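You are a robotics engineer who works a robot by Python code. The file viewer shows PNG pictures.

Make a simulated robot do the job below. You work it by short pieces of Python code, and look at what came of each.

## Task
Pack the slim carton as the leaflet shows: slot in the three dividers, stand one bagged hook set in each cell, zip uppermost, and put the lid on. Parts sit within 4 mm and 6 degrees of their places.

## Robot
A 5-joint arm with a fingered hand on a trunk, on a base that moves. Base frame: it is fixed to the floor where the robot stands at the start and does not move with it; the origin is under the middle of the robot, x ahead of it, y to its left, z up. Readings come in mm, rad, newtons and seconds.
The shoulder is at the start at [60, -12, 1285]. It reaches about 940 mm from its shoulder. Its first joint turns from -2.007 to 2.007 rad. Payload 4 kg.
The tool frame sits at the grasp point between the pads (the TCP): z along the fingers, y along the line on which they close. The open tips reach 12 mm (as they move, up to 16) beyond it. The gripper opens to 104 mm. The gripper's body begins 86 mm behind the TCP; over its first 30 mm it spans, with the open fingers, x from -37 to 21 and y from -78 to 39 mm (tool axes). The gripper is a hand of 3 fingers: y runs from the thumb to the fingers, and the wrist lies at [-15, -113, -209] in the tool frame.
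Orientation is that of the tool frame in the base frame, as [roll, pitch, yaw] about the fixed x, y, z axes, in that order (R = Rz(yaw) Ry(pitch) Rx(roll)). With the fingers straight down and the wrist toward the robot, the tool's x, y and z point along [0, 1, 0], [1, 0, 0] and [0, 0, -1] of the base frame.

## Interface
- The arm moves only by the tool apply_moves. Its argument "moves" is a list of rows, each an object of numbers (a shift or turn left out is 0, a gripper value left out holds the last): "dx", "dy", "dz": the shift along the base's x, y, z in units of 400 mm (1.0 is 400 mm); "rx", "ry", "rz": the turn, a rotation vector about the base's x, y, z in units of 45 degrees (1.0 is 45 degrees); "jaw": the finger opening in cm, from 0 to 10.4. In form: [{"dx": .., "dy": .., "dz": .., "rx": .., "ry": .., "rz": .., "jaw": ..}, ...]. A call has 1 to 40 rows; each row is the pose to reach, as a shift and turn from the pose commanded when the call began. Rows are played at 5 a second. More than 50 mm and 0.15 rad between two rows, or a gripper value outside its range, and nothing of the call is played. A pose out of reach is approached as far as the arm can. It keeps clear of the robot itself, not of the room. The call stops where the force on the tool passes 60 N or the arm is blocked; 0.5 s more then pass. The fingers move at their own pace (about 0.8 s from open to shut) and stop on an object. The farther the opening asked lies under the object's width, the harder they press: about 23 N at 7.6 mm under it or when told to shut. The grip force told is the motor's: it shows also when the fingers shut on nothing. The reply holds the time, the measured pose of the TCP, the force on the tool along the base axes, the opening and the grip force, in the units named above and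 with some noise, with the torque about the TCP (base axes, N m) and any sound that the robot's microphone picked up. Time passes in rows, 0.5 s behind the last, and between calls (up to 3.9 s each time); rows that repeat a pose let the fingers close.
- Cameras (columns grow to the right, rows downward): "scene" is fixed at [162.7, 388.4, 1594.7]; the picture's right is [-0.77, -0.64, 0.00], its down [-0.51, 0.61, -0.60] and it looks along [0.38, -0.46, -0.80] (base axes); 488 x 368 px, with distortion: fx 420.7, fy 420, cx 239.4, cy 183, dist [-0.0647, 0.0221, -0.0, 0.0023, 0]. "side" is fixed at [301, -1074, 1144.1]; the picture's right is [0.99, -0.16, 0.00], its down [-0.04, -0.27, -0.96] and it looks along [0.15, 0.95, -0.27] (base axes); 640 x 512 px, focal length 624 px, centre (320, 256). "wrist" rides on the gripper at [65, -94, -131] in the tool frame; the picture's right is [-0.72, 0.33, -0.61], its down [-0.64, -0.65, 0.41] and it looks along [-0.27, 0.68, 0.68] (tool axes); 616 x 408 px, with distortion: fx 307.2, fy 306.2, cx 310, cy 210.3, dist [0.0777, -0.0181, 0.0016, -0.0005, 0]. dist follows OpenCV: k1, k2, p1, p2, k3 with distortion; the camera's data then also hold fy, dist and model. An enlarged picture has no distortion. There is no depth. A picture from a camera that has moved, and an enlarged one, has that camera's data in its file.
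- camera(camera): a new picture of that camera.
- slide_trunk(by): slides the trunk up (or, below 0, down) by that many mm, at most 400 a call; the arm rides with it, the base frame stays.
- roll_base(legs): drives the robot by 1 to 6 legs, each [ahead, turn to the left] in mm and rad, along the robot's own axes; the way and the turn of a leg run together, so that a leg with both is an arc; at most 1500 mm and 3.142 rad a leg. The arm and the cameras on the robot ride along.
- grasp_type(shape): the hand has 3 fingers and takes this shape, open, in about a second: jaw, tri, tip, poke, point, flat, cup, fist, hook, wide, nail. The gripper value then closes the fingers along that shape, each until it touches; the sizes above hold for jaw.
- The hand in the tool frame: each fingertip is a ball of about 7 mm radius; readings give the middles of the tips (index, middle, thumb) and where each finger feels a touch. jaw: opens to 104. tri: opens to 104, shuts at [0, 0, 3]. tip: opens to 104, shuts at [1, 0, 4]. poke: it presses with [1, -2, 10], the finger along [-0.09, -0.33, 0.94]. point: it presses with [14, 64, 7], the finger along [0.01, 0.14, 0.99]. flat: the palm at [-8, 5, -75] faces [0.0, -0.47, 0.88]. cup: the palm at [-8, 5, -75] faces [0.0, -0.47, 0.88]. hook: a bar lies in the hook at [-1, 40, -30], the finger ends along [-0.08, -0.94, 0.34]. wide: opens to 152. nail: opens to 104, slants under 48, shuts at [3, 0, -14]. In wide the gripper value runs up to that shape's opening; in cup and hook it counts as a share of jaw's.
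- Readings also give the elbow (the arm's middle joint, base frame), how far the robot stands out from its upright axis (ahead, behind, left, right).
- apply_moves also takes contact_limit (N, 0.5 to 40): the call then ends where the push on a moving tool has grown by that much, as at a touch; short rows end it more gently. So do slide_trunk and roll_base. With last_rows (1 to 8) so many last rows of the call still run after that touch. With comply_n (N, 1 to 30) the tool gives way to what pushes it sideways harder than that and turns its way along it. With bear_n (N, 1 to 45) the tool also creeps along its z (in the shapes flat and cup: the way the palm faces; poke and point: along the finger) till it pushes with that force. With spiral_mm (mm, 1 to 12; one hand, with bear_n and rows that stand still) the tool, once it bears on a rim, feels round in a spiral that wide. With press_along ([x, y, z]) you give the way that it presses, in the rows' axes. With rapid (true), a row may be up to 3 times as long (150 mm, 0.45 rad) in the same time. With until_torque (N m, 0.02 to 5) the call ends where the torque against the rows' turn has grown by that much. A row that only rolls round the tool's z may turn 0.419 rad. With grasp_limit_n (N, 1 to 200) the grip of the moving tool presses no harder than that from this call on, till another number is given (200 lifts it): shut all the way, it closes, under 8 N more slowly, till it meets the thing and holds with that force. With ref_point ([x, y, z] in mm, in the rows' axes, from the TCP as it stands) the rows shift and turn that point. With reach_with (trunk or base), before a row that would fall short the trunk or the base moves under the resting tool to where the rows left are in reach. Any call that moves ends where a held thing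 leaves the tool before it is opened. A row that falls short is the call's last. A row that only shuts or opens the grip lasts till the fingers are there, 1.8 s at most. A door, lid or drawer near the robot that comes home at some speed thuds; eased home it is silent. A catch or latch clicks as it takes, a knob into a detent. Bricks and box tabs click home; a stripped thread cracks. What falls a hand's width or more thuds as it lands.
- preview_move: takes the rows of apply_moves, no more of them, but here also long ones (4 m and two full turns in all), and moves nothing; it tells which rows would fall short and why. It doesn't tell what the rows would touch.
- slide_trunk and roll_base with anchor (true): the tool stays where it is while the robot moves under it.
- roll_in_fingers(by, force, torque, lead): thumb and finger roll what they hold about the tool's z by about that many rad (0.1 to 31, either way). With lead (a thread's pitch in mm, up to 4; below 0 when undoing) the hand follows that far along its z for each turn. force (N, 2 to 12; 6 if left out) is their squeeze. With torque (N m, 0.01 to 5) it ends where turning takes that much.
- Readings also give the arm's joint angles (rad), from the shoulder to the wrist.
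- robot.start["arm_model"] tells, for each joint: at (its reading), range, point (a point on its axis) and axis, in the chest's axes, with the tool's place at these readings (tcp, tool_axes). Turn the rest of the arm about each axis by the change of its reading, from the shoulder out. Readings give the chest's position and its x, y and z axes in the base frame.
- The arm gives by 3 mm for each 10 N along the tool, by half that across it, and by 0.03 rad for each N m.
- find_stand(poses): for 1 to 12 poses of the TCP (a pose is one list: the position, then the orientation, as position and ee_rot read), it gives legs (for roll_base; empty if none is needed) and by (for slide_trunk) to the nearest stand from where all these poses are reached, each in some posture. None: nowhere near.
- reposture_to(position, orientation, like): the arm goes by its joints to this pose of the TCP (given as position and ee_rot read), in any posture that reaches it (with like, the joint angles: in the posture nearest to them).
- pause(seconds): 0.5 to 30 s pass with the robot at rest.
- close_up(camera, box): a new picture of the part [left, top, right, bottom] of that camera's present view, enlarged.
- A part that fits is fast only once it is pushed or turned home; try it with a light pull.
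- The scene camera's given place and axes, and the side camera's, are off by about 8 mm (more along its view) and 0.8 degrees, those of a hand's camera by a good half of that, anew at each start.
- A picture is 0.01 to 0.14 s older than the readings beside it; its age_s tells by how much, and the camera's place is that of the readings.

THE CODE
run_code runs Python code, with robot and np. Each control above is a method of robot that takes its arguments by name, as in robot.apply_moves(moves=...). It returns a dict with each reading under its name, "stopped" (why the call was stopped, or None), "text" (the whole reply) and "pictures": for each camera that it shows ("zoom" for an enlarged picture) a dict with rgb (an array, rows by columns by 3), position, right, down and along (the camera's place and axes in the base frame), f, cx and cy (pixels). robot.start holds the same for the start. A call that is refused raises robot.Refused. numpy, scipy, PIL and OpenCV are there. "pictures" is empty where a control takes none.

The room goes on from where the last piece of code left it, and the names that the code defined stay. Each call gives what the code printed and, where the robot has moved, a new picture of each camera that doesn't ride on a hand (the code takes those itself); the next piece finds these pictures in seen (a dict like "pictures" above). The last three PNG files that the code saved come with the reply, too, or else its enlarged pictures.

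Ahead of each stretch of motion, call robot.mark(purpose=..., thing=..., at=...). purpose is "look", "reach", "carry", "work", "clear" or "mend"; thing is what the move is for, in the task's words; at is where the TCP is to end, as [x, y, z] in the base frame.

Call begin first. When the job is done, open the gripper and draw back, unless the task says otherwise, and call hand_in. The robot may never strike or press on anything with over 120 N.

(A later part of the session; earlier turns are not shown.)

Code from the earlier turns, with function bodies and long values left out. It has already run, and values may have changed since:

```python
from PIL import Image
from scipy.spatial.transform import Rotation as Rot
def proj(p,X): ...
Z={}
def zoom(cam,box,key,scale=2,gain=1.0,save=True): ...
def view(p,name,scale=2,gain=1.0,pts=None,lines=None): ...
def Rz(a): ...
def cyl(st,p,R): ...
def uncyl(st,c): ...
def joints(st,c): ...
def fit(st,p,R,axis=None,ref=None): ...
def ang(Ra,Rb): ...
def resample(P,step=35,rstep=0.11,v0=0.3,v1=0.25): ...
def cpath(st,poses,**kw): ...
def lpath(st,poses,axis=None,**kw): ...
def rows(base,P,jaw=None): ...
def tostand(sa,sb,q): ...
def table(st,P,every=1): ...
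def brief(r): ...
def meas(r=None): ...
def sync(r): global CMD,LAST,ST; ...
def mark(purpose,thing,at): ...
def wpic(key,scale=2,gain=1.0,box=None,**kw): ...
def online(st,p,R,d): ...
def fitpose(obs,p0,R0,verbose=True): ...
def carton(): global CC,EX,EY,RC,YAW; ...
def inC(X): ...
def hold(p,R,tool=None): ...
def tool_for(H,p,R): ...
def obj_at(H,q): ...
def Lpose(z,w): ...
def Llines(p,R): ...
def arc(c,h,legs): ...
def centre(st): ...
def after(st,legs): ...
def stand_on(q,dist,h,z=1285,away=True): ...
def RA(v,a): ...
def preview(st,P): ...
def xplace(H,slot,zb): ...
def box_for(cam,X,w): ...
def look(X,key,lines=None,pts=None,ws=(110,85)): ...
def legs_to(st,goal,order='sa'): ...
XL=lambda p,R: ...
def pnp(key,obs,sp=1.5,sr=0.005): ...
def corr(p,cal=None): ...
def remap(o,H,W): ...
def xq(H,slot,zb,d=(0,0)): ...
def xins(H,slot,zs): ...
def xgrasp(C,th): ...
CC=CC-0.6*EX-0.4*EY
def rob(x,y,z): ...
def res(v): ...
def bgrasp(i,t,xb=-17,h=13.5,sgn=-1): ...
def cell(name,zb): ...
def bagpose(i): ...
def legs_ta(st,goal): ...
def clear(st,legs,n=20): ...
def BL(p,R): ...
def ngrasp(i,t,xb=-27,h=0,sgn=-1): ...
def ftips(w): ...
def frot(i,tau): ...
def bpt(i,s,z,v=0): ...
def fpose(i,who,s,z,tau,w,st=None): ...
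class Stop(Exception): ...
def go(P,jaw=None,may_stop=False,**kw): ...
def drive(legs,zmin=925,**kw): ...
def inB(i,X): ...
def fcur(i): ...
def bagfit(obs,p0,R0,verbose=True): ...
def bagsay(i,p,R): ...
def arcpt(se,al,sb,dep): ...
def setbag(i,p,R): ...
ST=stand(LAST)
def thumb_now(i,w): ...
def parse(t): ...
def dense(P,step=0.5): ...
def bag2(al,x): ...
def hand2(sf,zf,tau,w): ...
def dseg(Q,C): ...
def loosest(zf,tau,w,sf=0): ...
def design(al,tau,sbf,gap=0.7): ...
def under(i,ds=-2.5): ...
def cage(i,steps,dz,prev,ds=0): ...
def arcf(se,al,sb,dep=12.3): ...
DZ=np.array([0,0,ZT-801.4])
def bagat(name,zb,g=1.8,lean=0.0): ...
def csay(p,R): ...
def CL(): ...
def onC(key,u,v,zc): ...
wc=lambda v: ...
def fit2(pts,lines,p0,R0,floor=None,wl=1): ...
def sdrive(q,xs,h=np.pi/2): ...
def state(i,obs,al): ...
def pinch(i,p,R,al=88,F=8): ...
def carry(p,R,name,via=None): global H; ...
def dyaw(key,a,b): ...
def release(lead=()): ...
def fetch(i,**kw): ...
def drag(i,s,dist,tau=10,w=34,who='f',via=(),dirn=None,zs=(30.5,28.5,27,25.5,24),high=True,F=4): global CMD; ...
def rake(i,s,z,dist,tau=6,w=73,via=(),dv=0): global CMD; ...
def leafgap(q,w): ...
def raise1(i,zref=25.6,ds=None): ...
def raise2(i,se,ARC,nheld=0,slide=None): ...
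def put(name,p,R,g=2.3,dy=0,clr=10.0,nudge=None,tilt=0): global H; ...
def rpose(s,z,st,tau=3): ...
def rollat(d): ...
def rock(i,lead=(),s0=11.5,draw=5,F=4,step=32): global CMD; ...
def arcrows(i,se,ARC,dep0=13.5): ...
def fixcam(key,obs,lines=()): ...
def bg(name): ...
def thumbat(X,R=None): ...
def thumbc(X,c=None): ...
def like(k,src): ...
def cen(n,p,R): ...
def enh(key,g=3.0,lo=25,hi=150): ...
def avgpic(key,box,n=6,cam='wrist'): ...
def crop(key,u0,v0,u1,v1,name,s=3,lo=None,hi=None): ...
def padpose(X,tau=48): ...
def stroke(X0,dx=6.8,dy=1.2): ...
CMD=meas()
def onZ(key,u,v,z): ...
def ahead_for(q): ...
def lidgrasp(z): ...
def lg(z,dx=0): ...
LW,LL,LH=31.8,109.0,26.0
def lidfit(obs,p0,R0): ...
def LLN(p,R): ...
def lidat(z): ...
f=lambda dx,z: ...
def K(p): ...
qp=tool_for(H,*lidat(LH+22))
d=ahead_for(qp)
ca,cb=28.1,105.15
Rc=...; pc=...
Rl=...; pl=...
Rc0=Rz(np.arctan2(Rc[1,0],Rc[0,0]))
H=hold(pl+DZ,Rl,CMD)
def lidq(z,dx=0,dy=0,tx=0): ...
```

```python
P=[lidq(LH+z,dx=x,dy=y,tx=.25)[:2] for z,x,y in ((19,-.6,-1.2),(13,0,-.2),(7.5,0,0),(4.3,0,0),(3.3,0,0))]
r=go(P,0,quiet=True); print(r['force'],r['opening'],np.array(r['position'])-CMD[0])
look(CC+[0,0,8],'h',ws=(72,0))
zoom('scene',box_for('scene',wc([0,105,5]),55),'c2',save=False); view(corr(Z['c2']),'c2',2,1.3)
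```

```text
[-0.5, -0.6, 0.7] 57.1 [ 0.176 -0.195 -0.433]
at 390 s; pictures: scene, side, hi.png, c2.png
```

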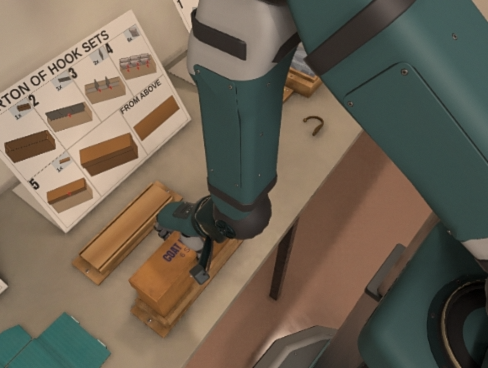

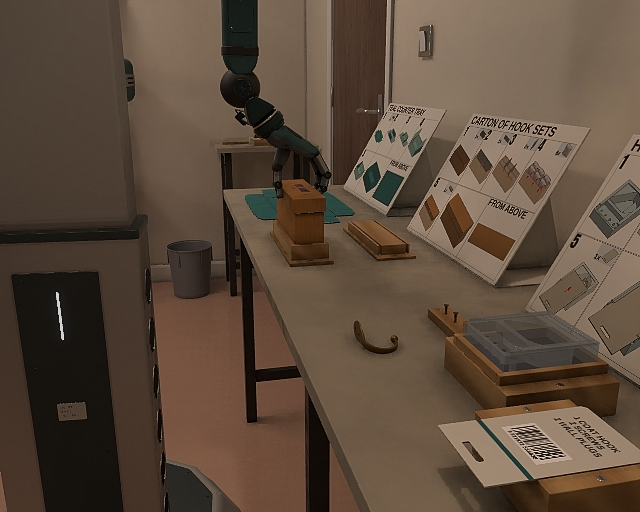

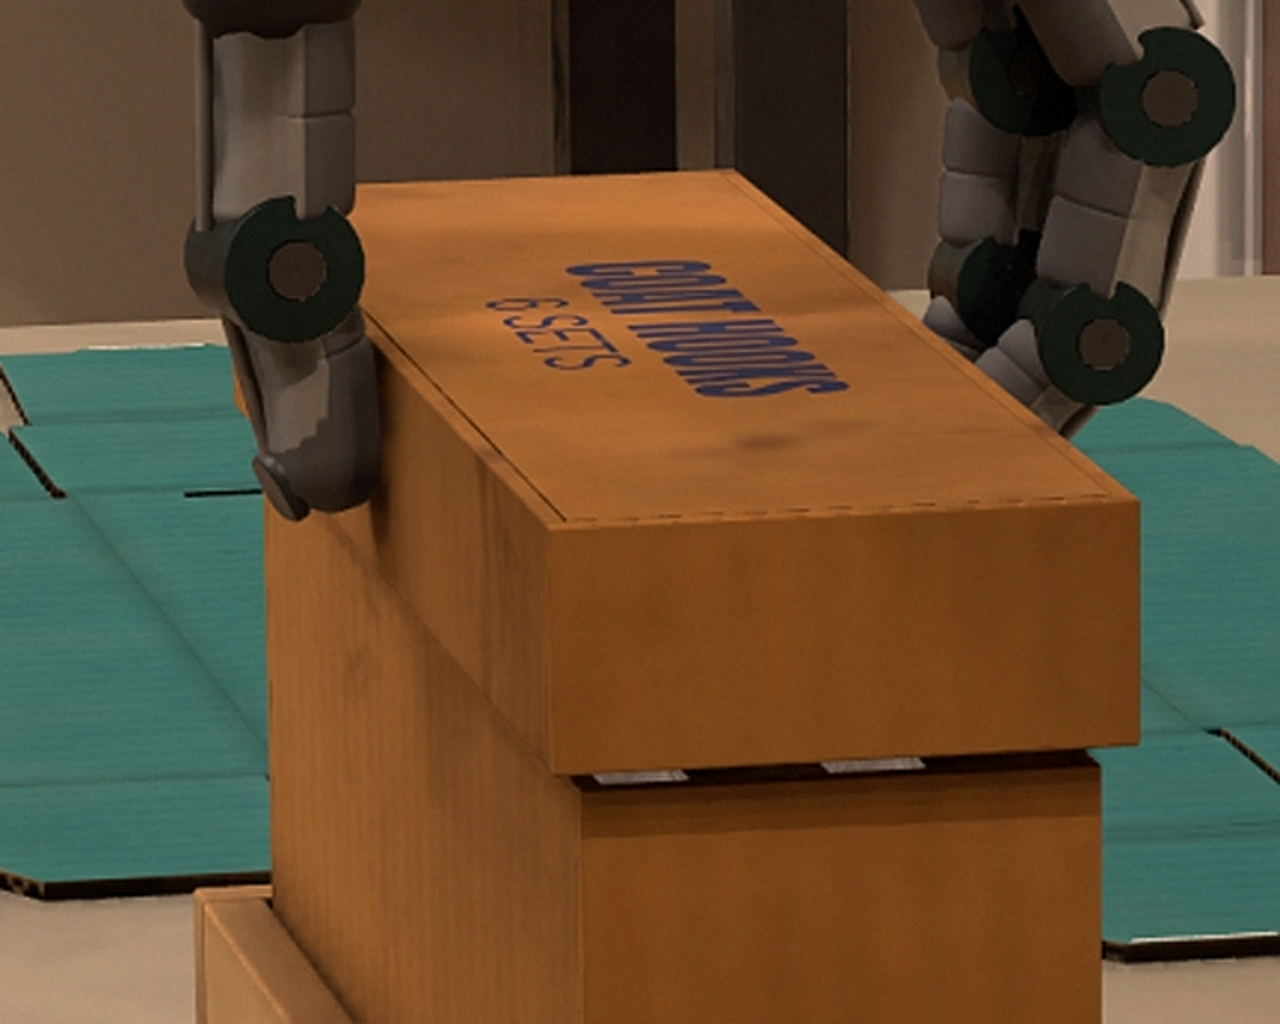

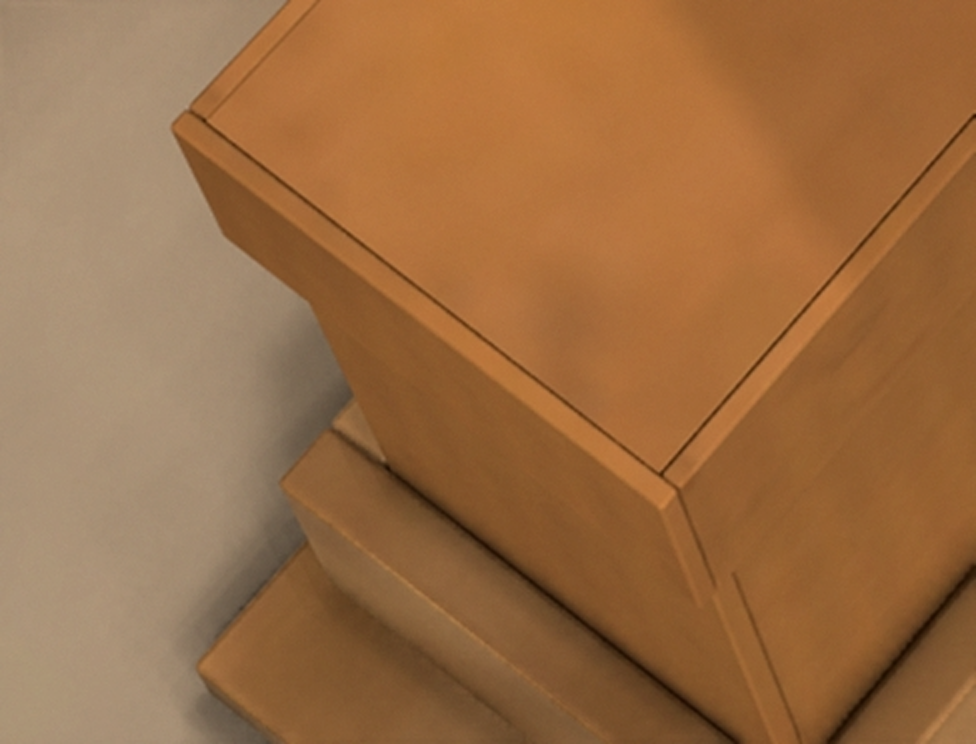

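```python
def rel(p_,R_):
    c=p_+R_@[0,0,-LH]; print('skirt centre',(Rc0.T@(c-pc)).round(1),'rot',np.degrees(Rot.from_matrix(Rc0.T@R_).as_rotvec()).round(2))
pl,Rl=obj_at(H,CMD); pl=pl-DZ
pl,Rl=lidfit([('tpp','hi',735,169),('tmm','hi',551,529),('tpm','hi',1140,501),('bmm','hi',551,774),('bpm','hi',1140,744),('bmp','hi',234,400),('tpp','c2',170,128),('tmp','c2',663,510),('bpp','c2',224,238),('bmp','c2',701,608)],pl,Rl); rel(pl,Rl)
print([np.round((np.array(proj(corr(Z['hi']),pc+Rc@np.array(v))[0])+.5)*2) for v in((-ca,-cb,0),(ca,-cb,0),(-ca,cb,0))])
```

```text
resid [0.4 0.2 0.2 0.3 0.2 0.3 0.1 0.1 0.4 0.1]
skirt centre [ 0.3 -0.5  3.6] rot [ 0.3  -0.06 -0.11]
[array([581., 792.]), array([1096.,  765.]), array([263., 437.])]
at 390 s; pictures: none, as the robot has not moved
```

```python
mark('work','lid',lidq(2.1)[0])
P=[lidq(z,dx=-.1,dy=.4,tx=t)[:2] for z,t in ((27.8,.25),(26,.25),(24,.25),(21,.25),(17,.2),(13,.15),(9,.1),(6,.1),(4,.1),(2.6,.1),(1.5,.1),(0.5,.1))]
r=go(P,0,contact_limit=5,may_stop=True,quiet=True); print(r['text'][:700])
pl,Rl=obj_at(H,meas()); pl=pl-DZ; print('top over rim',(pl-pc)[2].round(1)); rel(pl,Rl)
look(CC+[0,0,-5],'h',ws=(72,0))
zoom('scene',box_for('scene',wc([0,105,-10]),55),'c2',save=False); view(corr(Z['c2']),'c2',2,1.3)
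```

```text
time: 392.7
position: [458.8, 179.3, 888.9]
ee_rot: [3.136, 0.005, 1.633]
force: [-0.6, -0.2, 4.0]
wrist_torque: [-0.02, -0.01, 0.0]
opening: 57.1
finger_force: 10.2
shape: jaw
fingertips: [[4.8, 33.6, 4.0], [-10.6, 34.5, 3.4], [0.0, -39.5, 3.1]]
touch: [[5.2, 30.0, 4.7], [-11.4, 29.8, 4.0], [-0.4, -34.1, 3.2]]
joint angles: [1.492, 0.942, 0.0, 2.274, 0.0, -0.726, -0.01]
elbow: [334.1, 157.2, 1455.4]
joints allow a turn about the tool's z of: [0.0, 0.0]
trunk travel left (down, up): [-798.0, 192.0]
robot x, y, heading: [38.1, 82.0, 1.548]
stands out: [286.0, 286.0, 326.0, 488.0]
chest position: [35.4, 82.6, 1283.7]
chest axes: [[0.0248, 0.9997, 0.0], [-0.9997, 0.0248, -0.0002], [-0.0002, 0.0
top over rim 0.4
skirt centre [  1.9   0.3 -25.6] rot [ 0.23 -0.01  0.25]
at 393 s; pictures: scene, side, hi.png, c2.png
```

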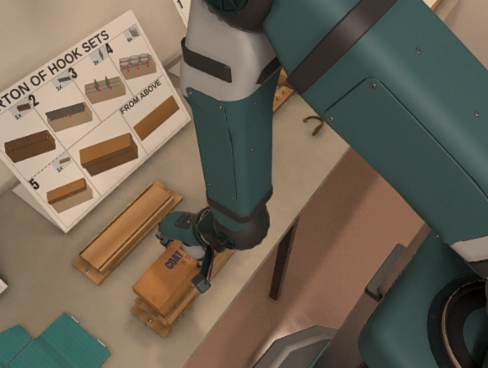

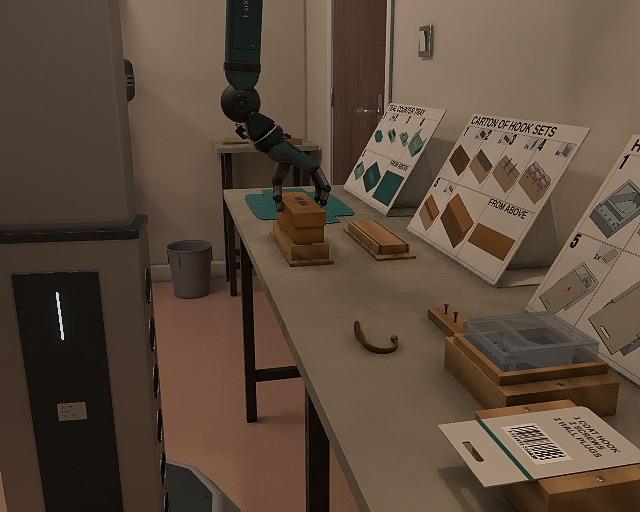

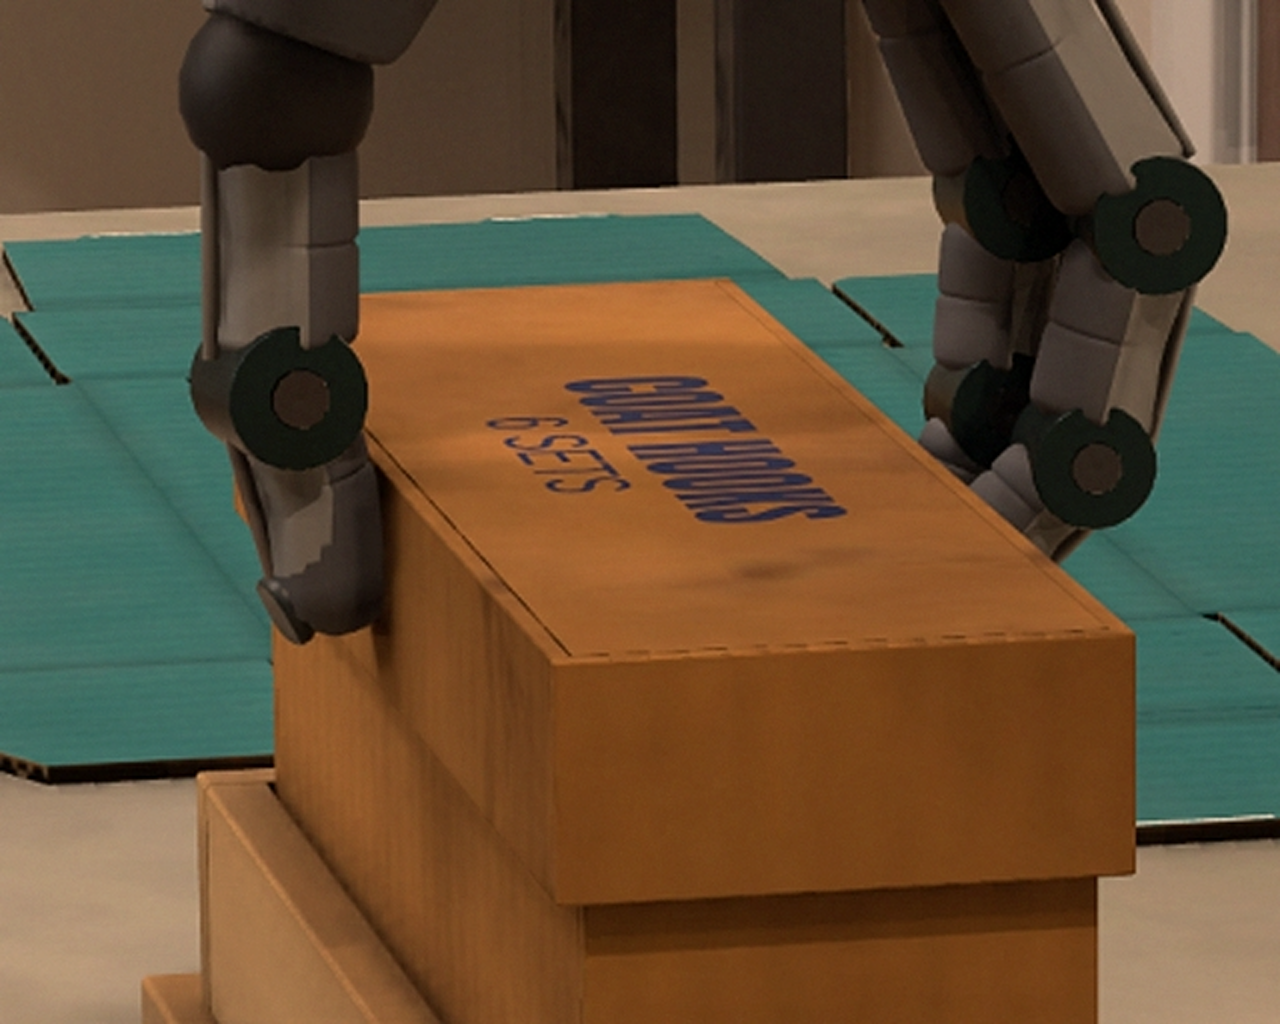

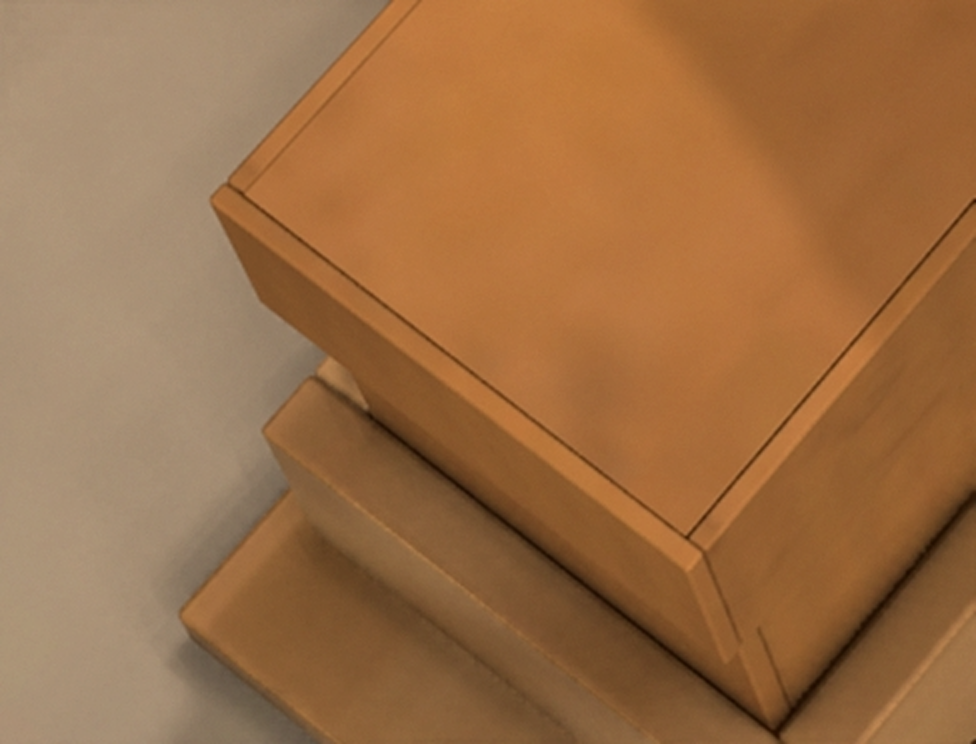

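```python
pl,Rl=lidfit([('tpp','hi',729,278),('tmm','hi',555,663),('tpm','hi',1135,632),('bmm','hi',557,905),('bpm','hi',1135,874),('bmp','hi',234,507),('tpp','c2',209,201),('tmp','c2',689,573),('bpp','c2',261,302),('bmp','c2',724,663)],pl,Rl); rel(pl,Rl)
p0,R0=CMD
r=go([(p0+[0,0,-z],R0) for z in (1.2,2.4,3,3,3,3)],0,bear_n=14,grasp_limit_n=16,may_stop=True,quiet=True); CMD=meas(r)
print(r['text'][:330],r.get('sound'))
look(CC+[0,0,-5],'h',ws=(72,0))
zoom('scene',box_for('scene',wc([0,105,-10]),55),'c2',save=False); view(corr(Z['c2']),'c2',2,1.3)
```

```text
resid [0.2 0.2 0.3 0.2 0.4 0.1 0.1 0.1 0.3 0.3]
skirt centre [ -0.    0.2 -24. ] rot [ 0.04 -0.02  0.09]
time: 394.1
position: [457.4, 178.9, 889.1]
ee_rot: [3.136, 0.004, 1.632]
force: [-1.1, -0.1, 14.8]
mean force: [-0.27, 0.97, 13.61]
wrist_torque: [0.01, 0.17, -0.04]
opening: 57.3
finger_force: 16.0
shape: jaw
fingertips: [[4.8, 32.7, 3.8], [-10.6, 33.8, 3.3], [0.0, -39.5, 3.1]]
touch: [[5.0, 28.6, 4.2], [-11.2, 28.6, 2.3], [0. None
at 394 s; pictures: scene, side, hi.png, c2.png
```

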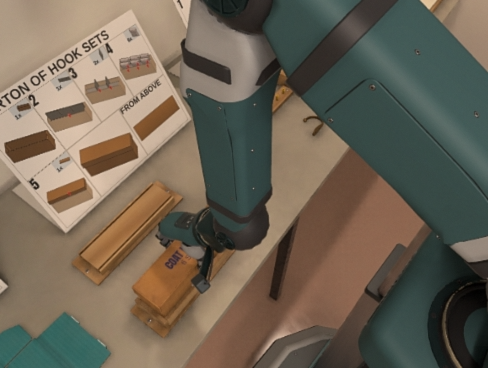

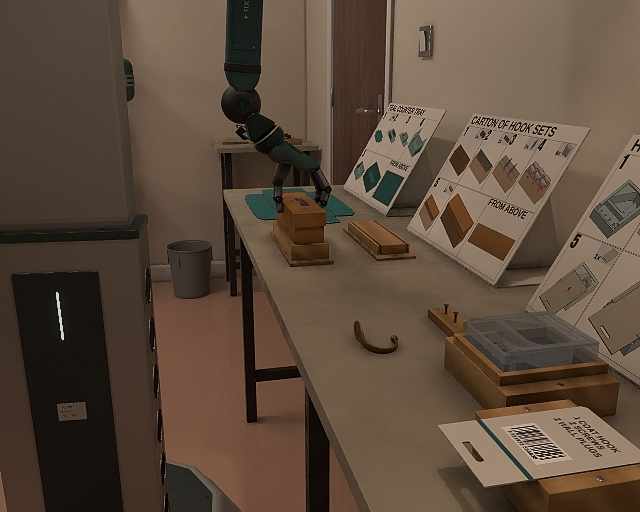

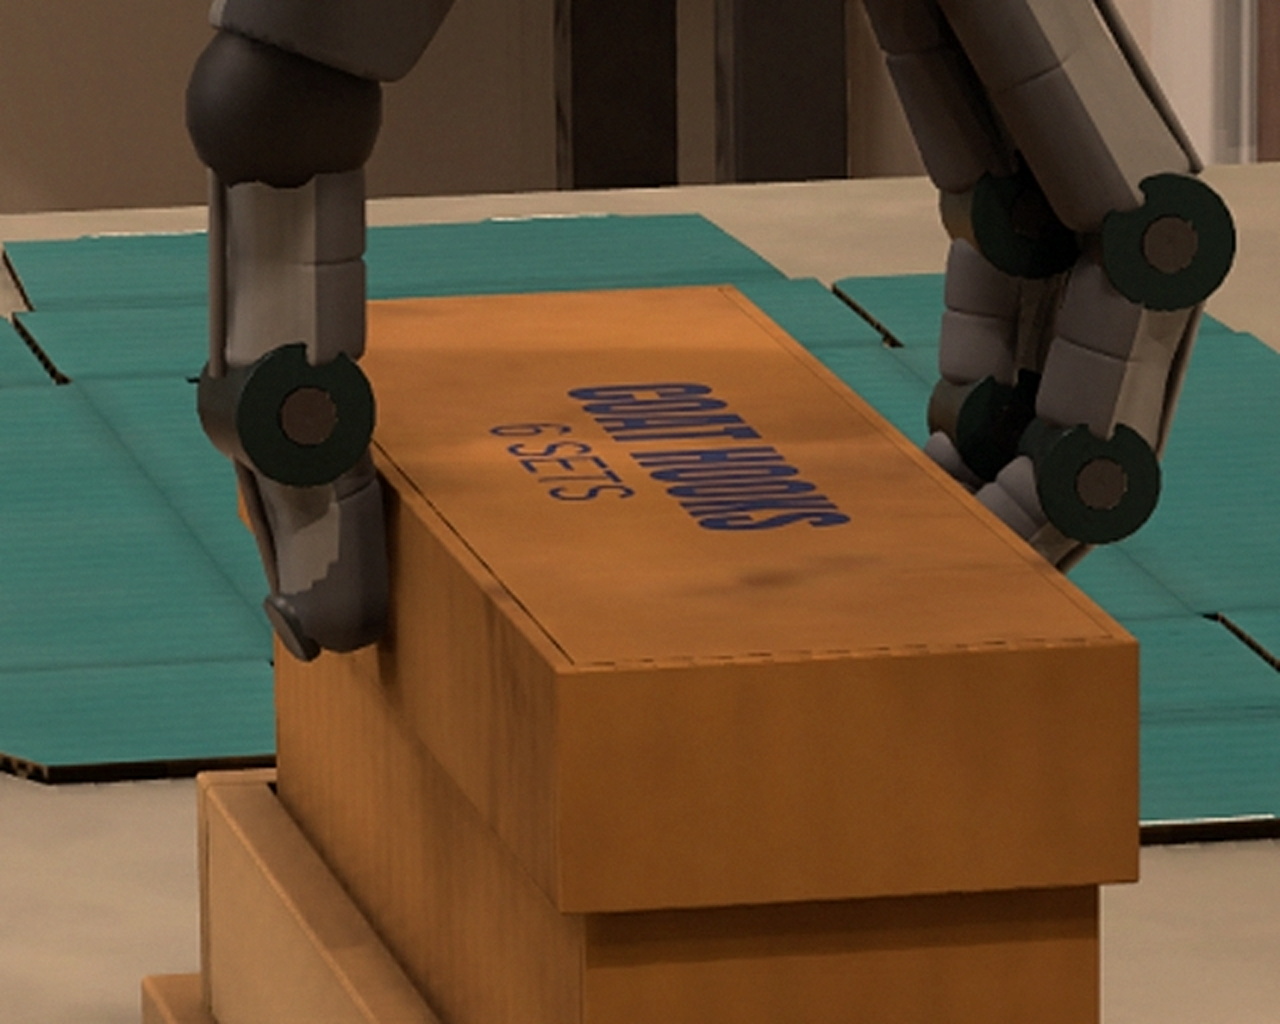

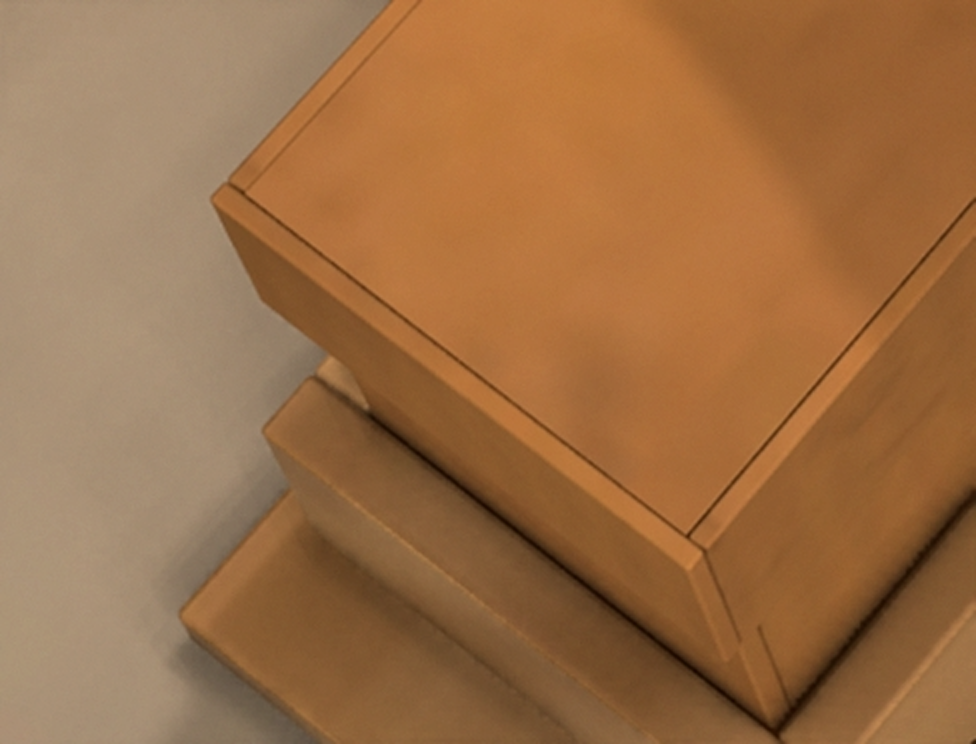

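```python
p0,R0=CMD
qe=fit(ST,p0+[-25,0,150],R0,axis=[0,0,1])[:2]
up=cpath(ST,[(p0+[0,0,2],R0),(p0+[0,0,35],R0),qe],step=32)
preview(ST,up)
mark('clear','lid',qe[0])
r=go([(p0+[0,0,1],R0),(p0+[0,0,1.5],R0),(p0+[0,0,2],R0)]+up,[76,84,88]+[90]*len(up),may_stop=True,quiet=True)
print(r['stopped'],r['position'],r['opening'],r['force'],r.get('sound'))
look(CC+[0,0,-20],'h',ws=(80,150))
wpic('hw',gain=1.3)
```

```text
1 lead rows; every row is in reach
None [432.2, 179.1, 1032.0] 88.0 [0.6, -0.4, -0.5] None
at 397 s; pictures: scene, side, hi.png, hc.png, hw.png
```

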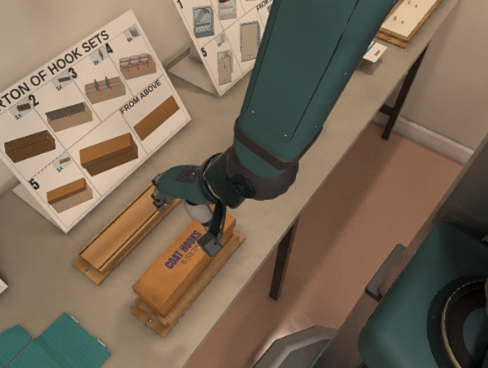

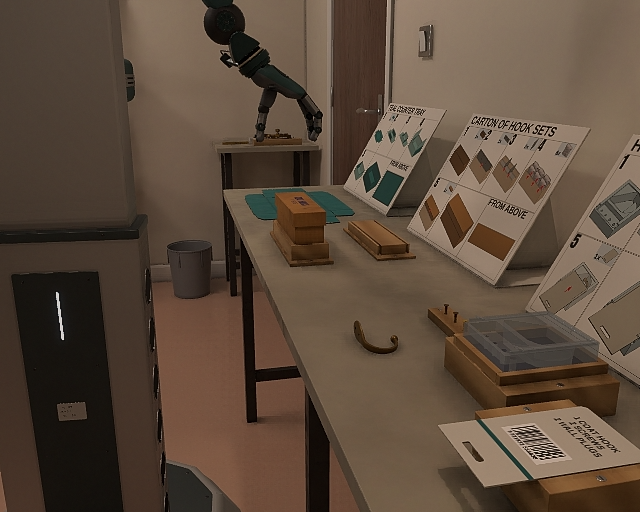

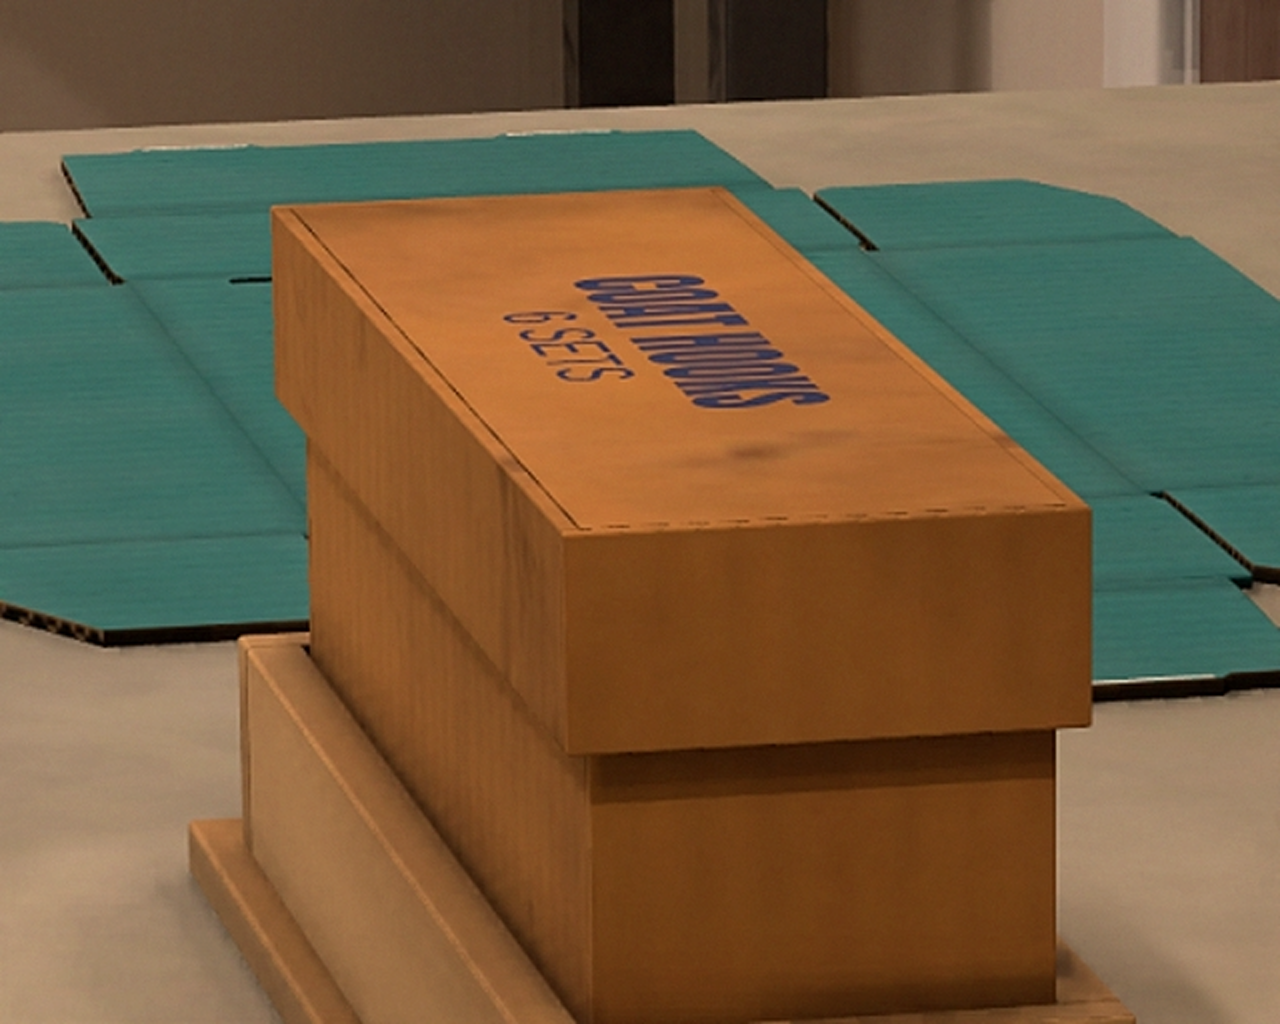

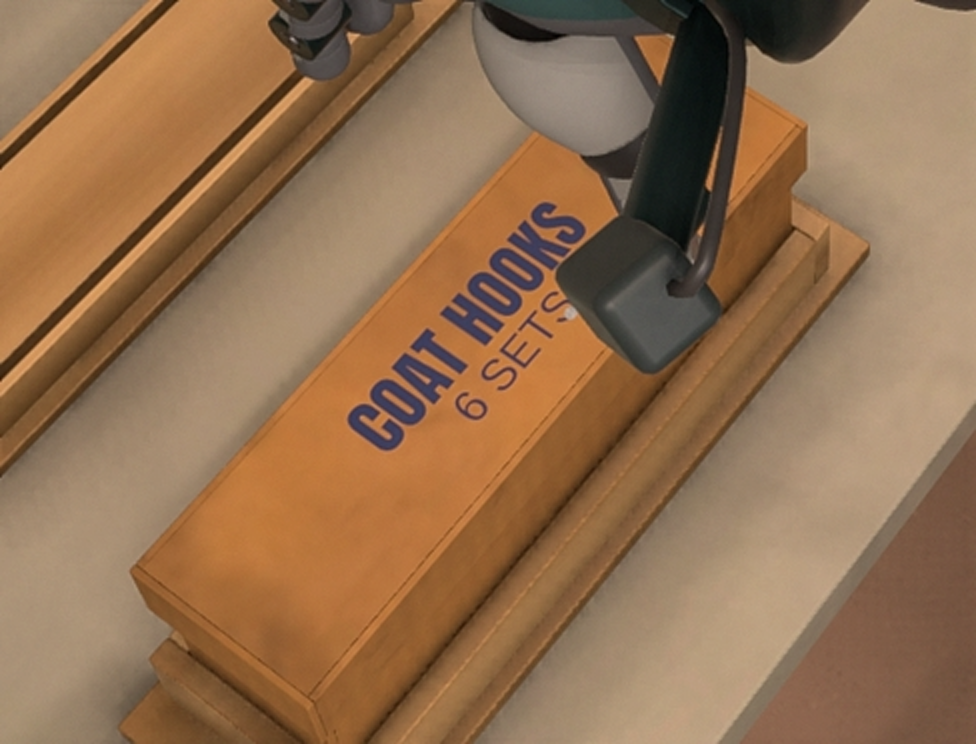

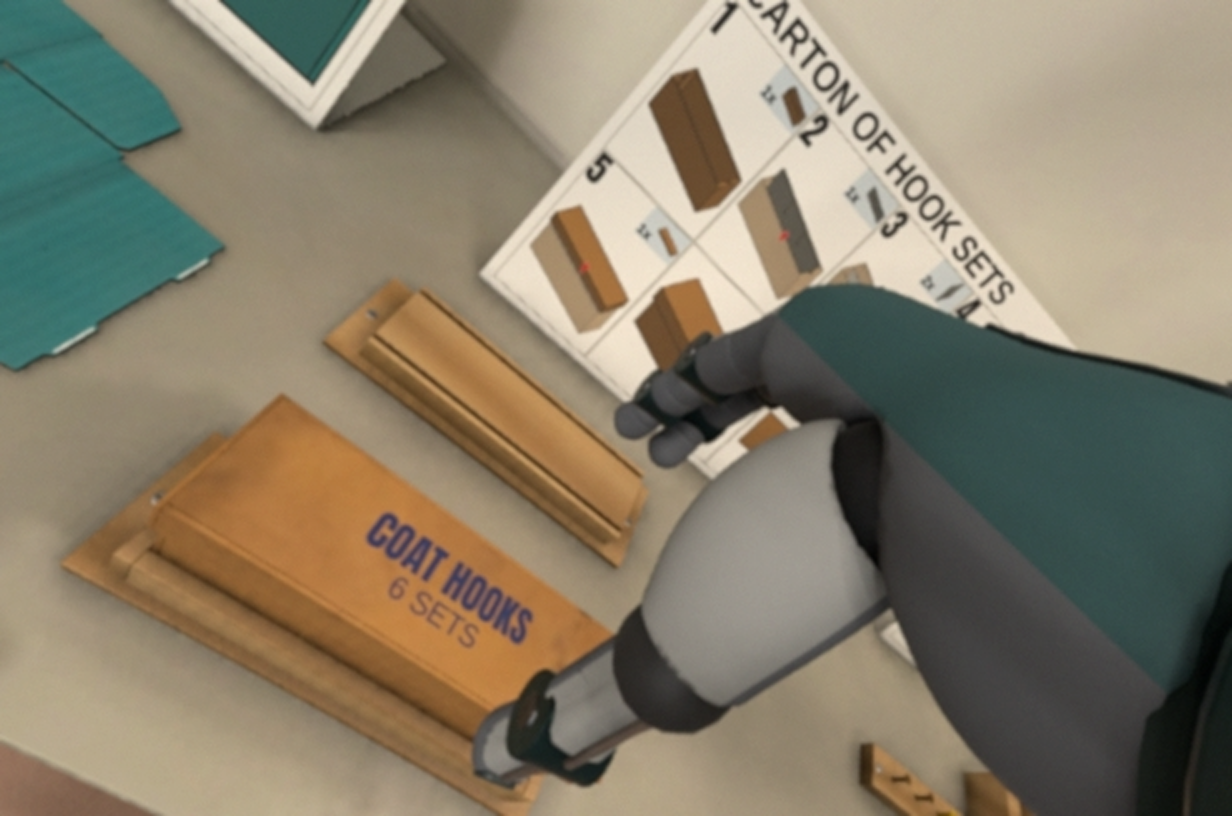

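```python
pl,Rl=lidfit([('tmp','hi',272,207),('tpp','hi',723,186),('tmm','hi',566,535),('tpm','hi',1091,509),('bmm','hi',568,754),('bpm','hi',1091,726),('bmp','hi',275,397),('tpp','hc',130,571),('tmp','hc',308,706),('tmm','hc',807,126),('bmm','hc',806,170)],pl,Rl); rel(pl,Rl); print('top over rim',(pl-pc)[2].round(1))
S0=robot.start['pictures']
for cam in('side','scene'):
    A=S0[cam]['rgb']; B=seen[cam]['rgb']
    Image.fromarray(np.clip(np.hstack([A,B]).astype(float)*1.4,0,255).astype(np.uint8)).save('cmp_'+cam+'.png')
```

```text
resid [0.1 0.2 0.5 0.2 0.1 0.2 0.5 0.3 0.9 0.5 0.4]
skirt centre [  0.4  -0.4 -23.7] rot [ 0.09 -0.12  0.01]
top over rim 2.3
at 397 s; pictures: cmp_side.png, cmp_scene.png
```

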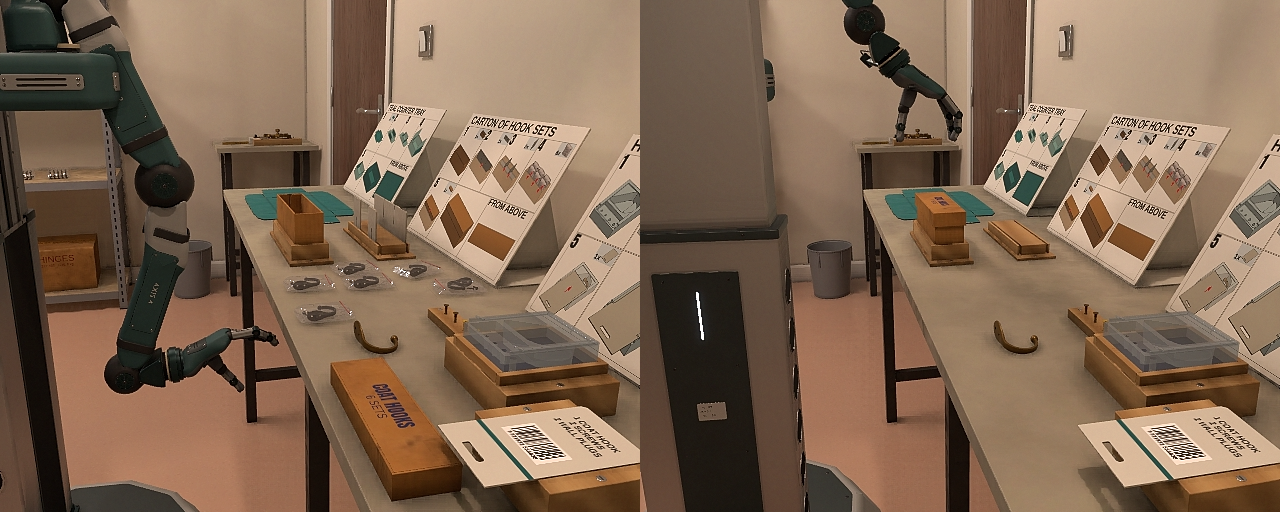

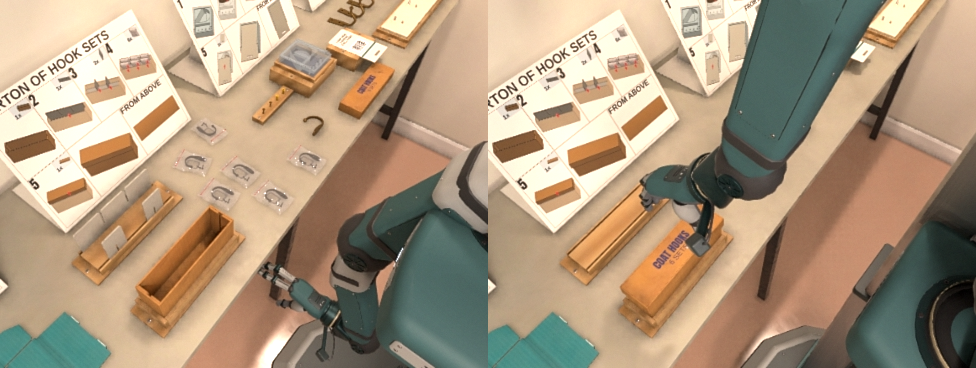

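Request:
hand_in()

```text
Handed in.
```

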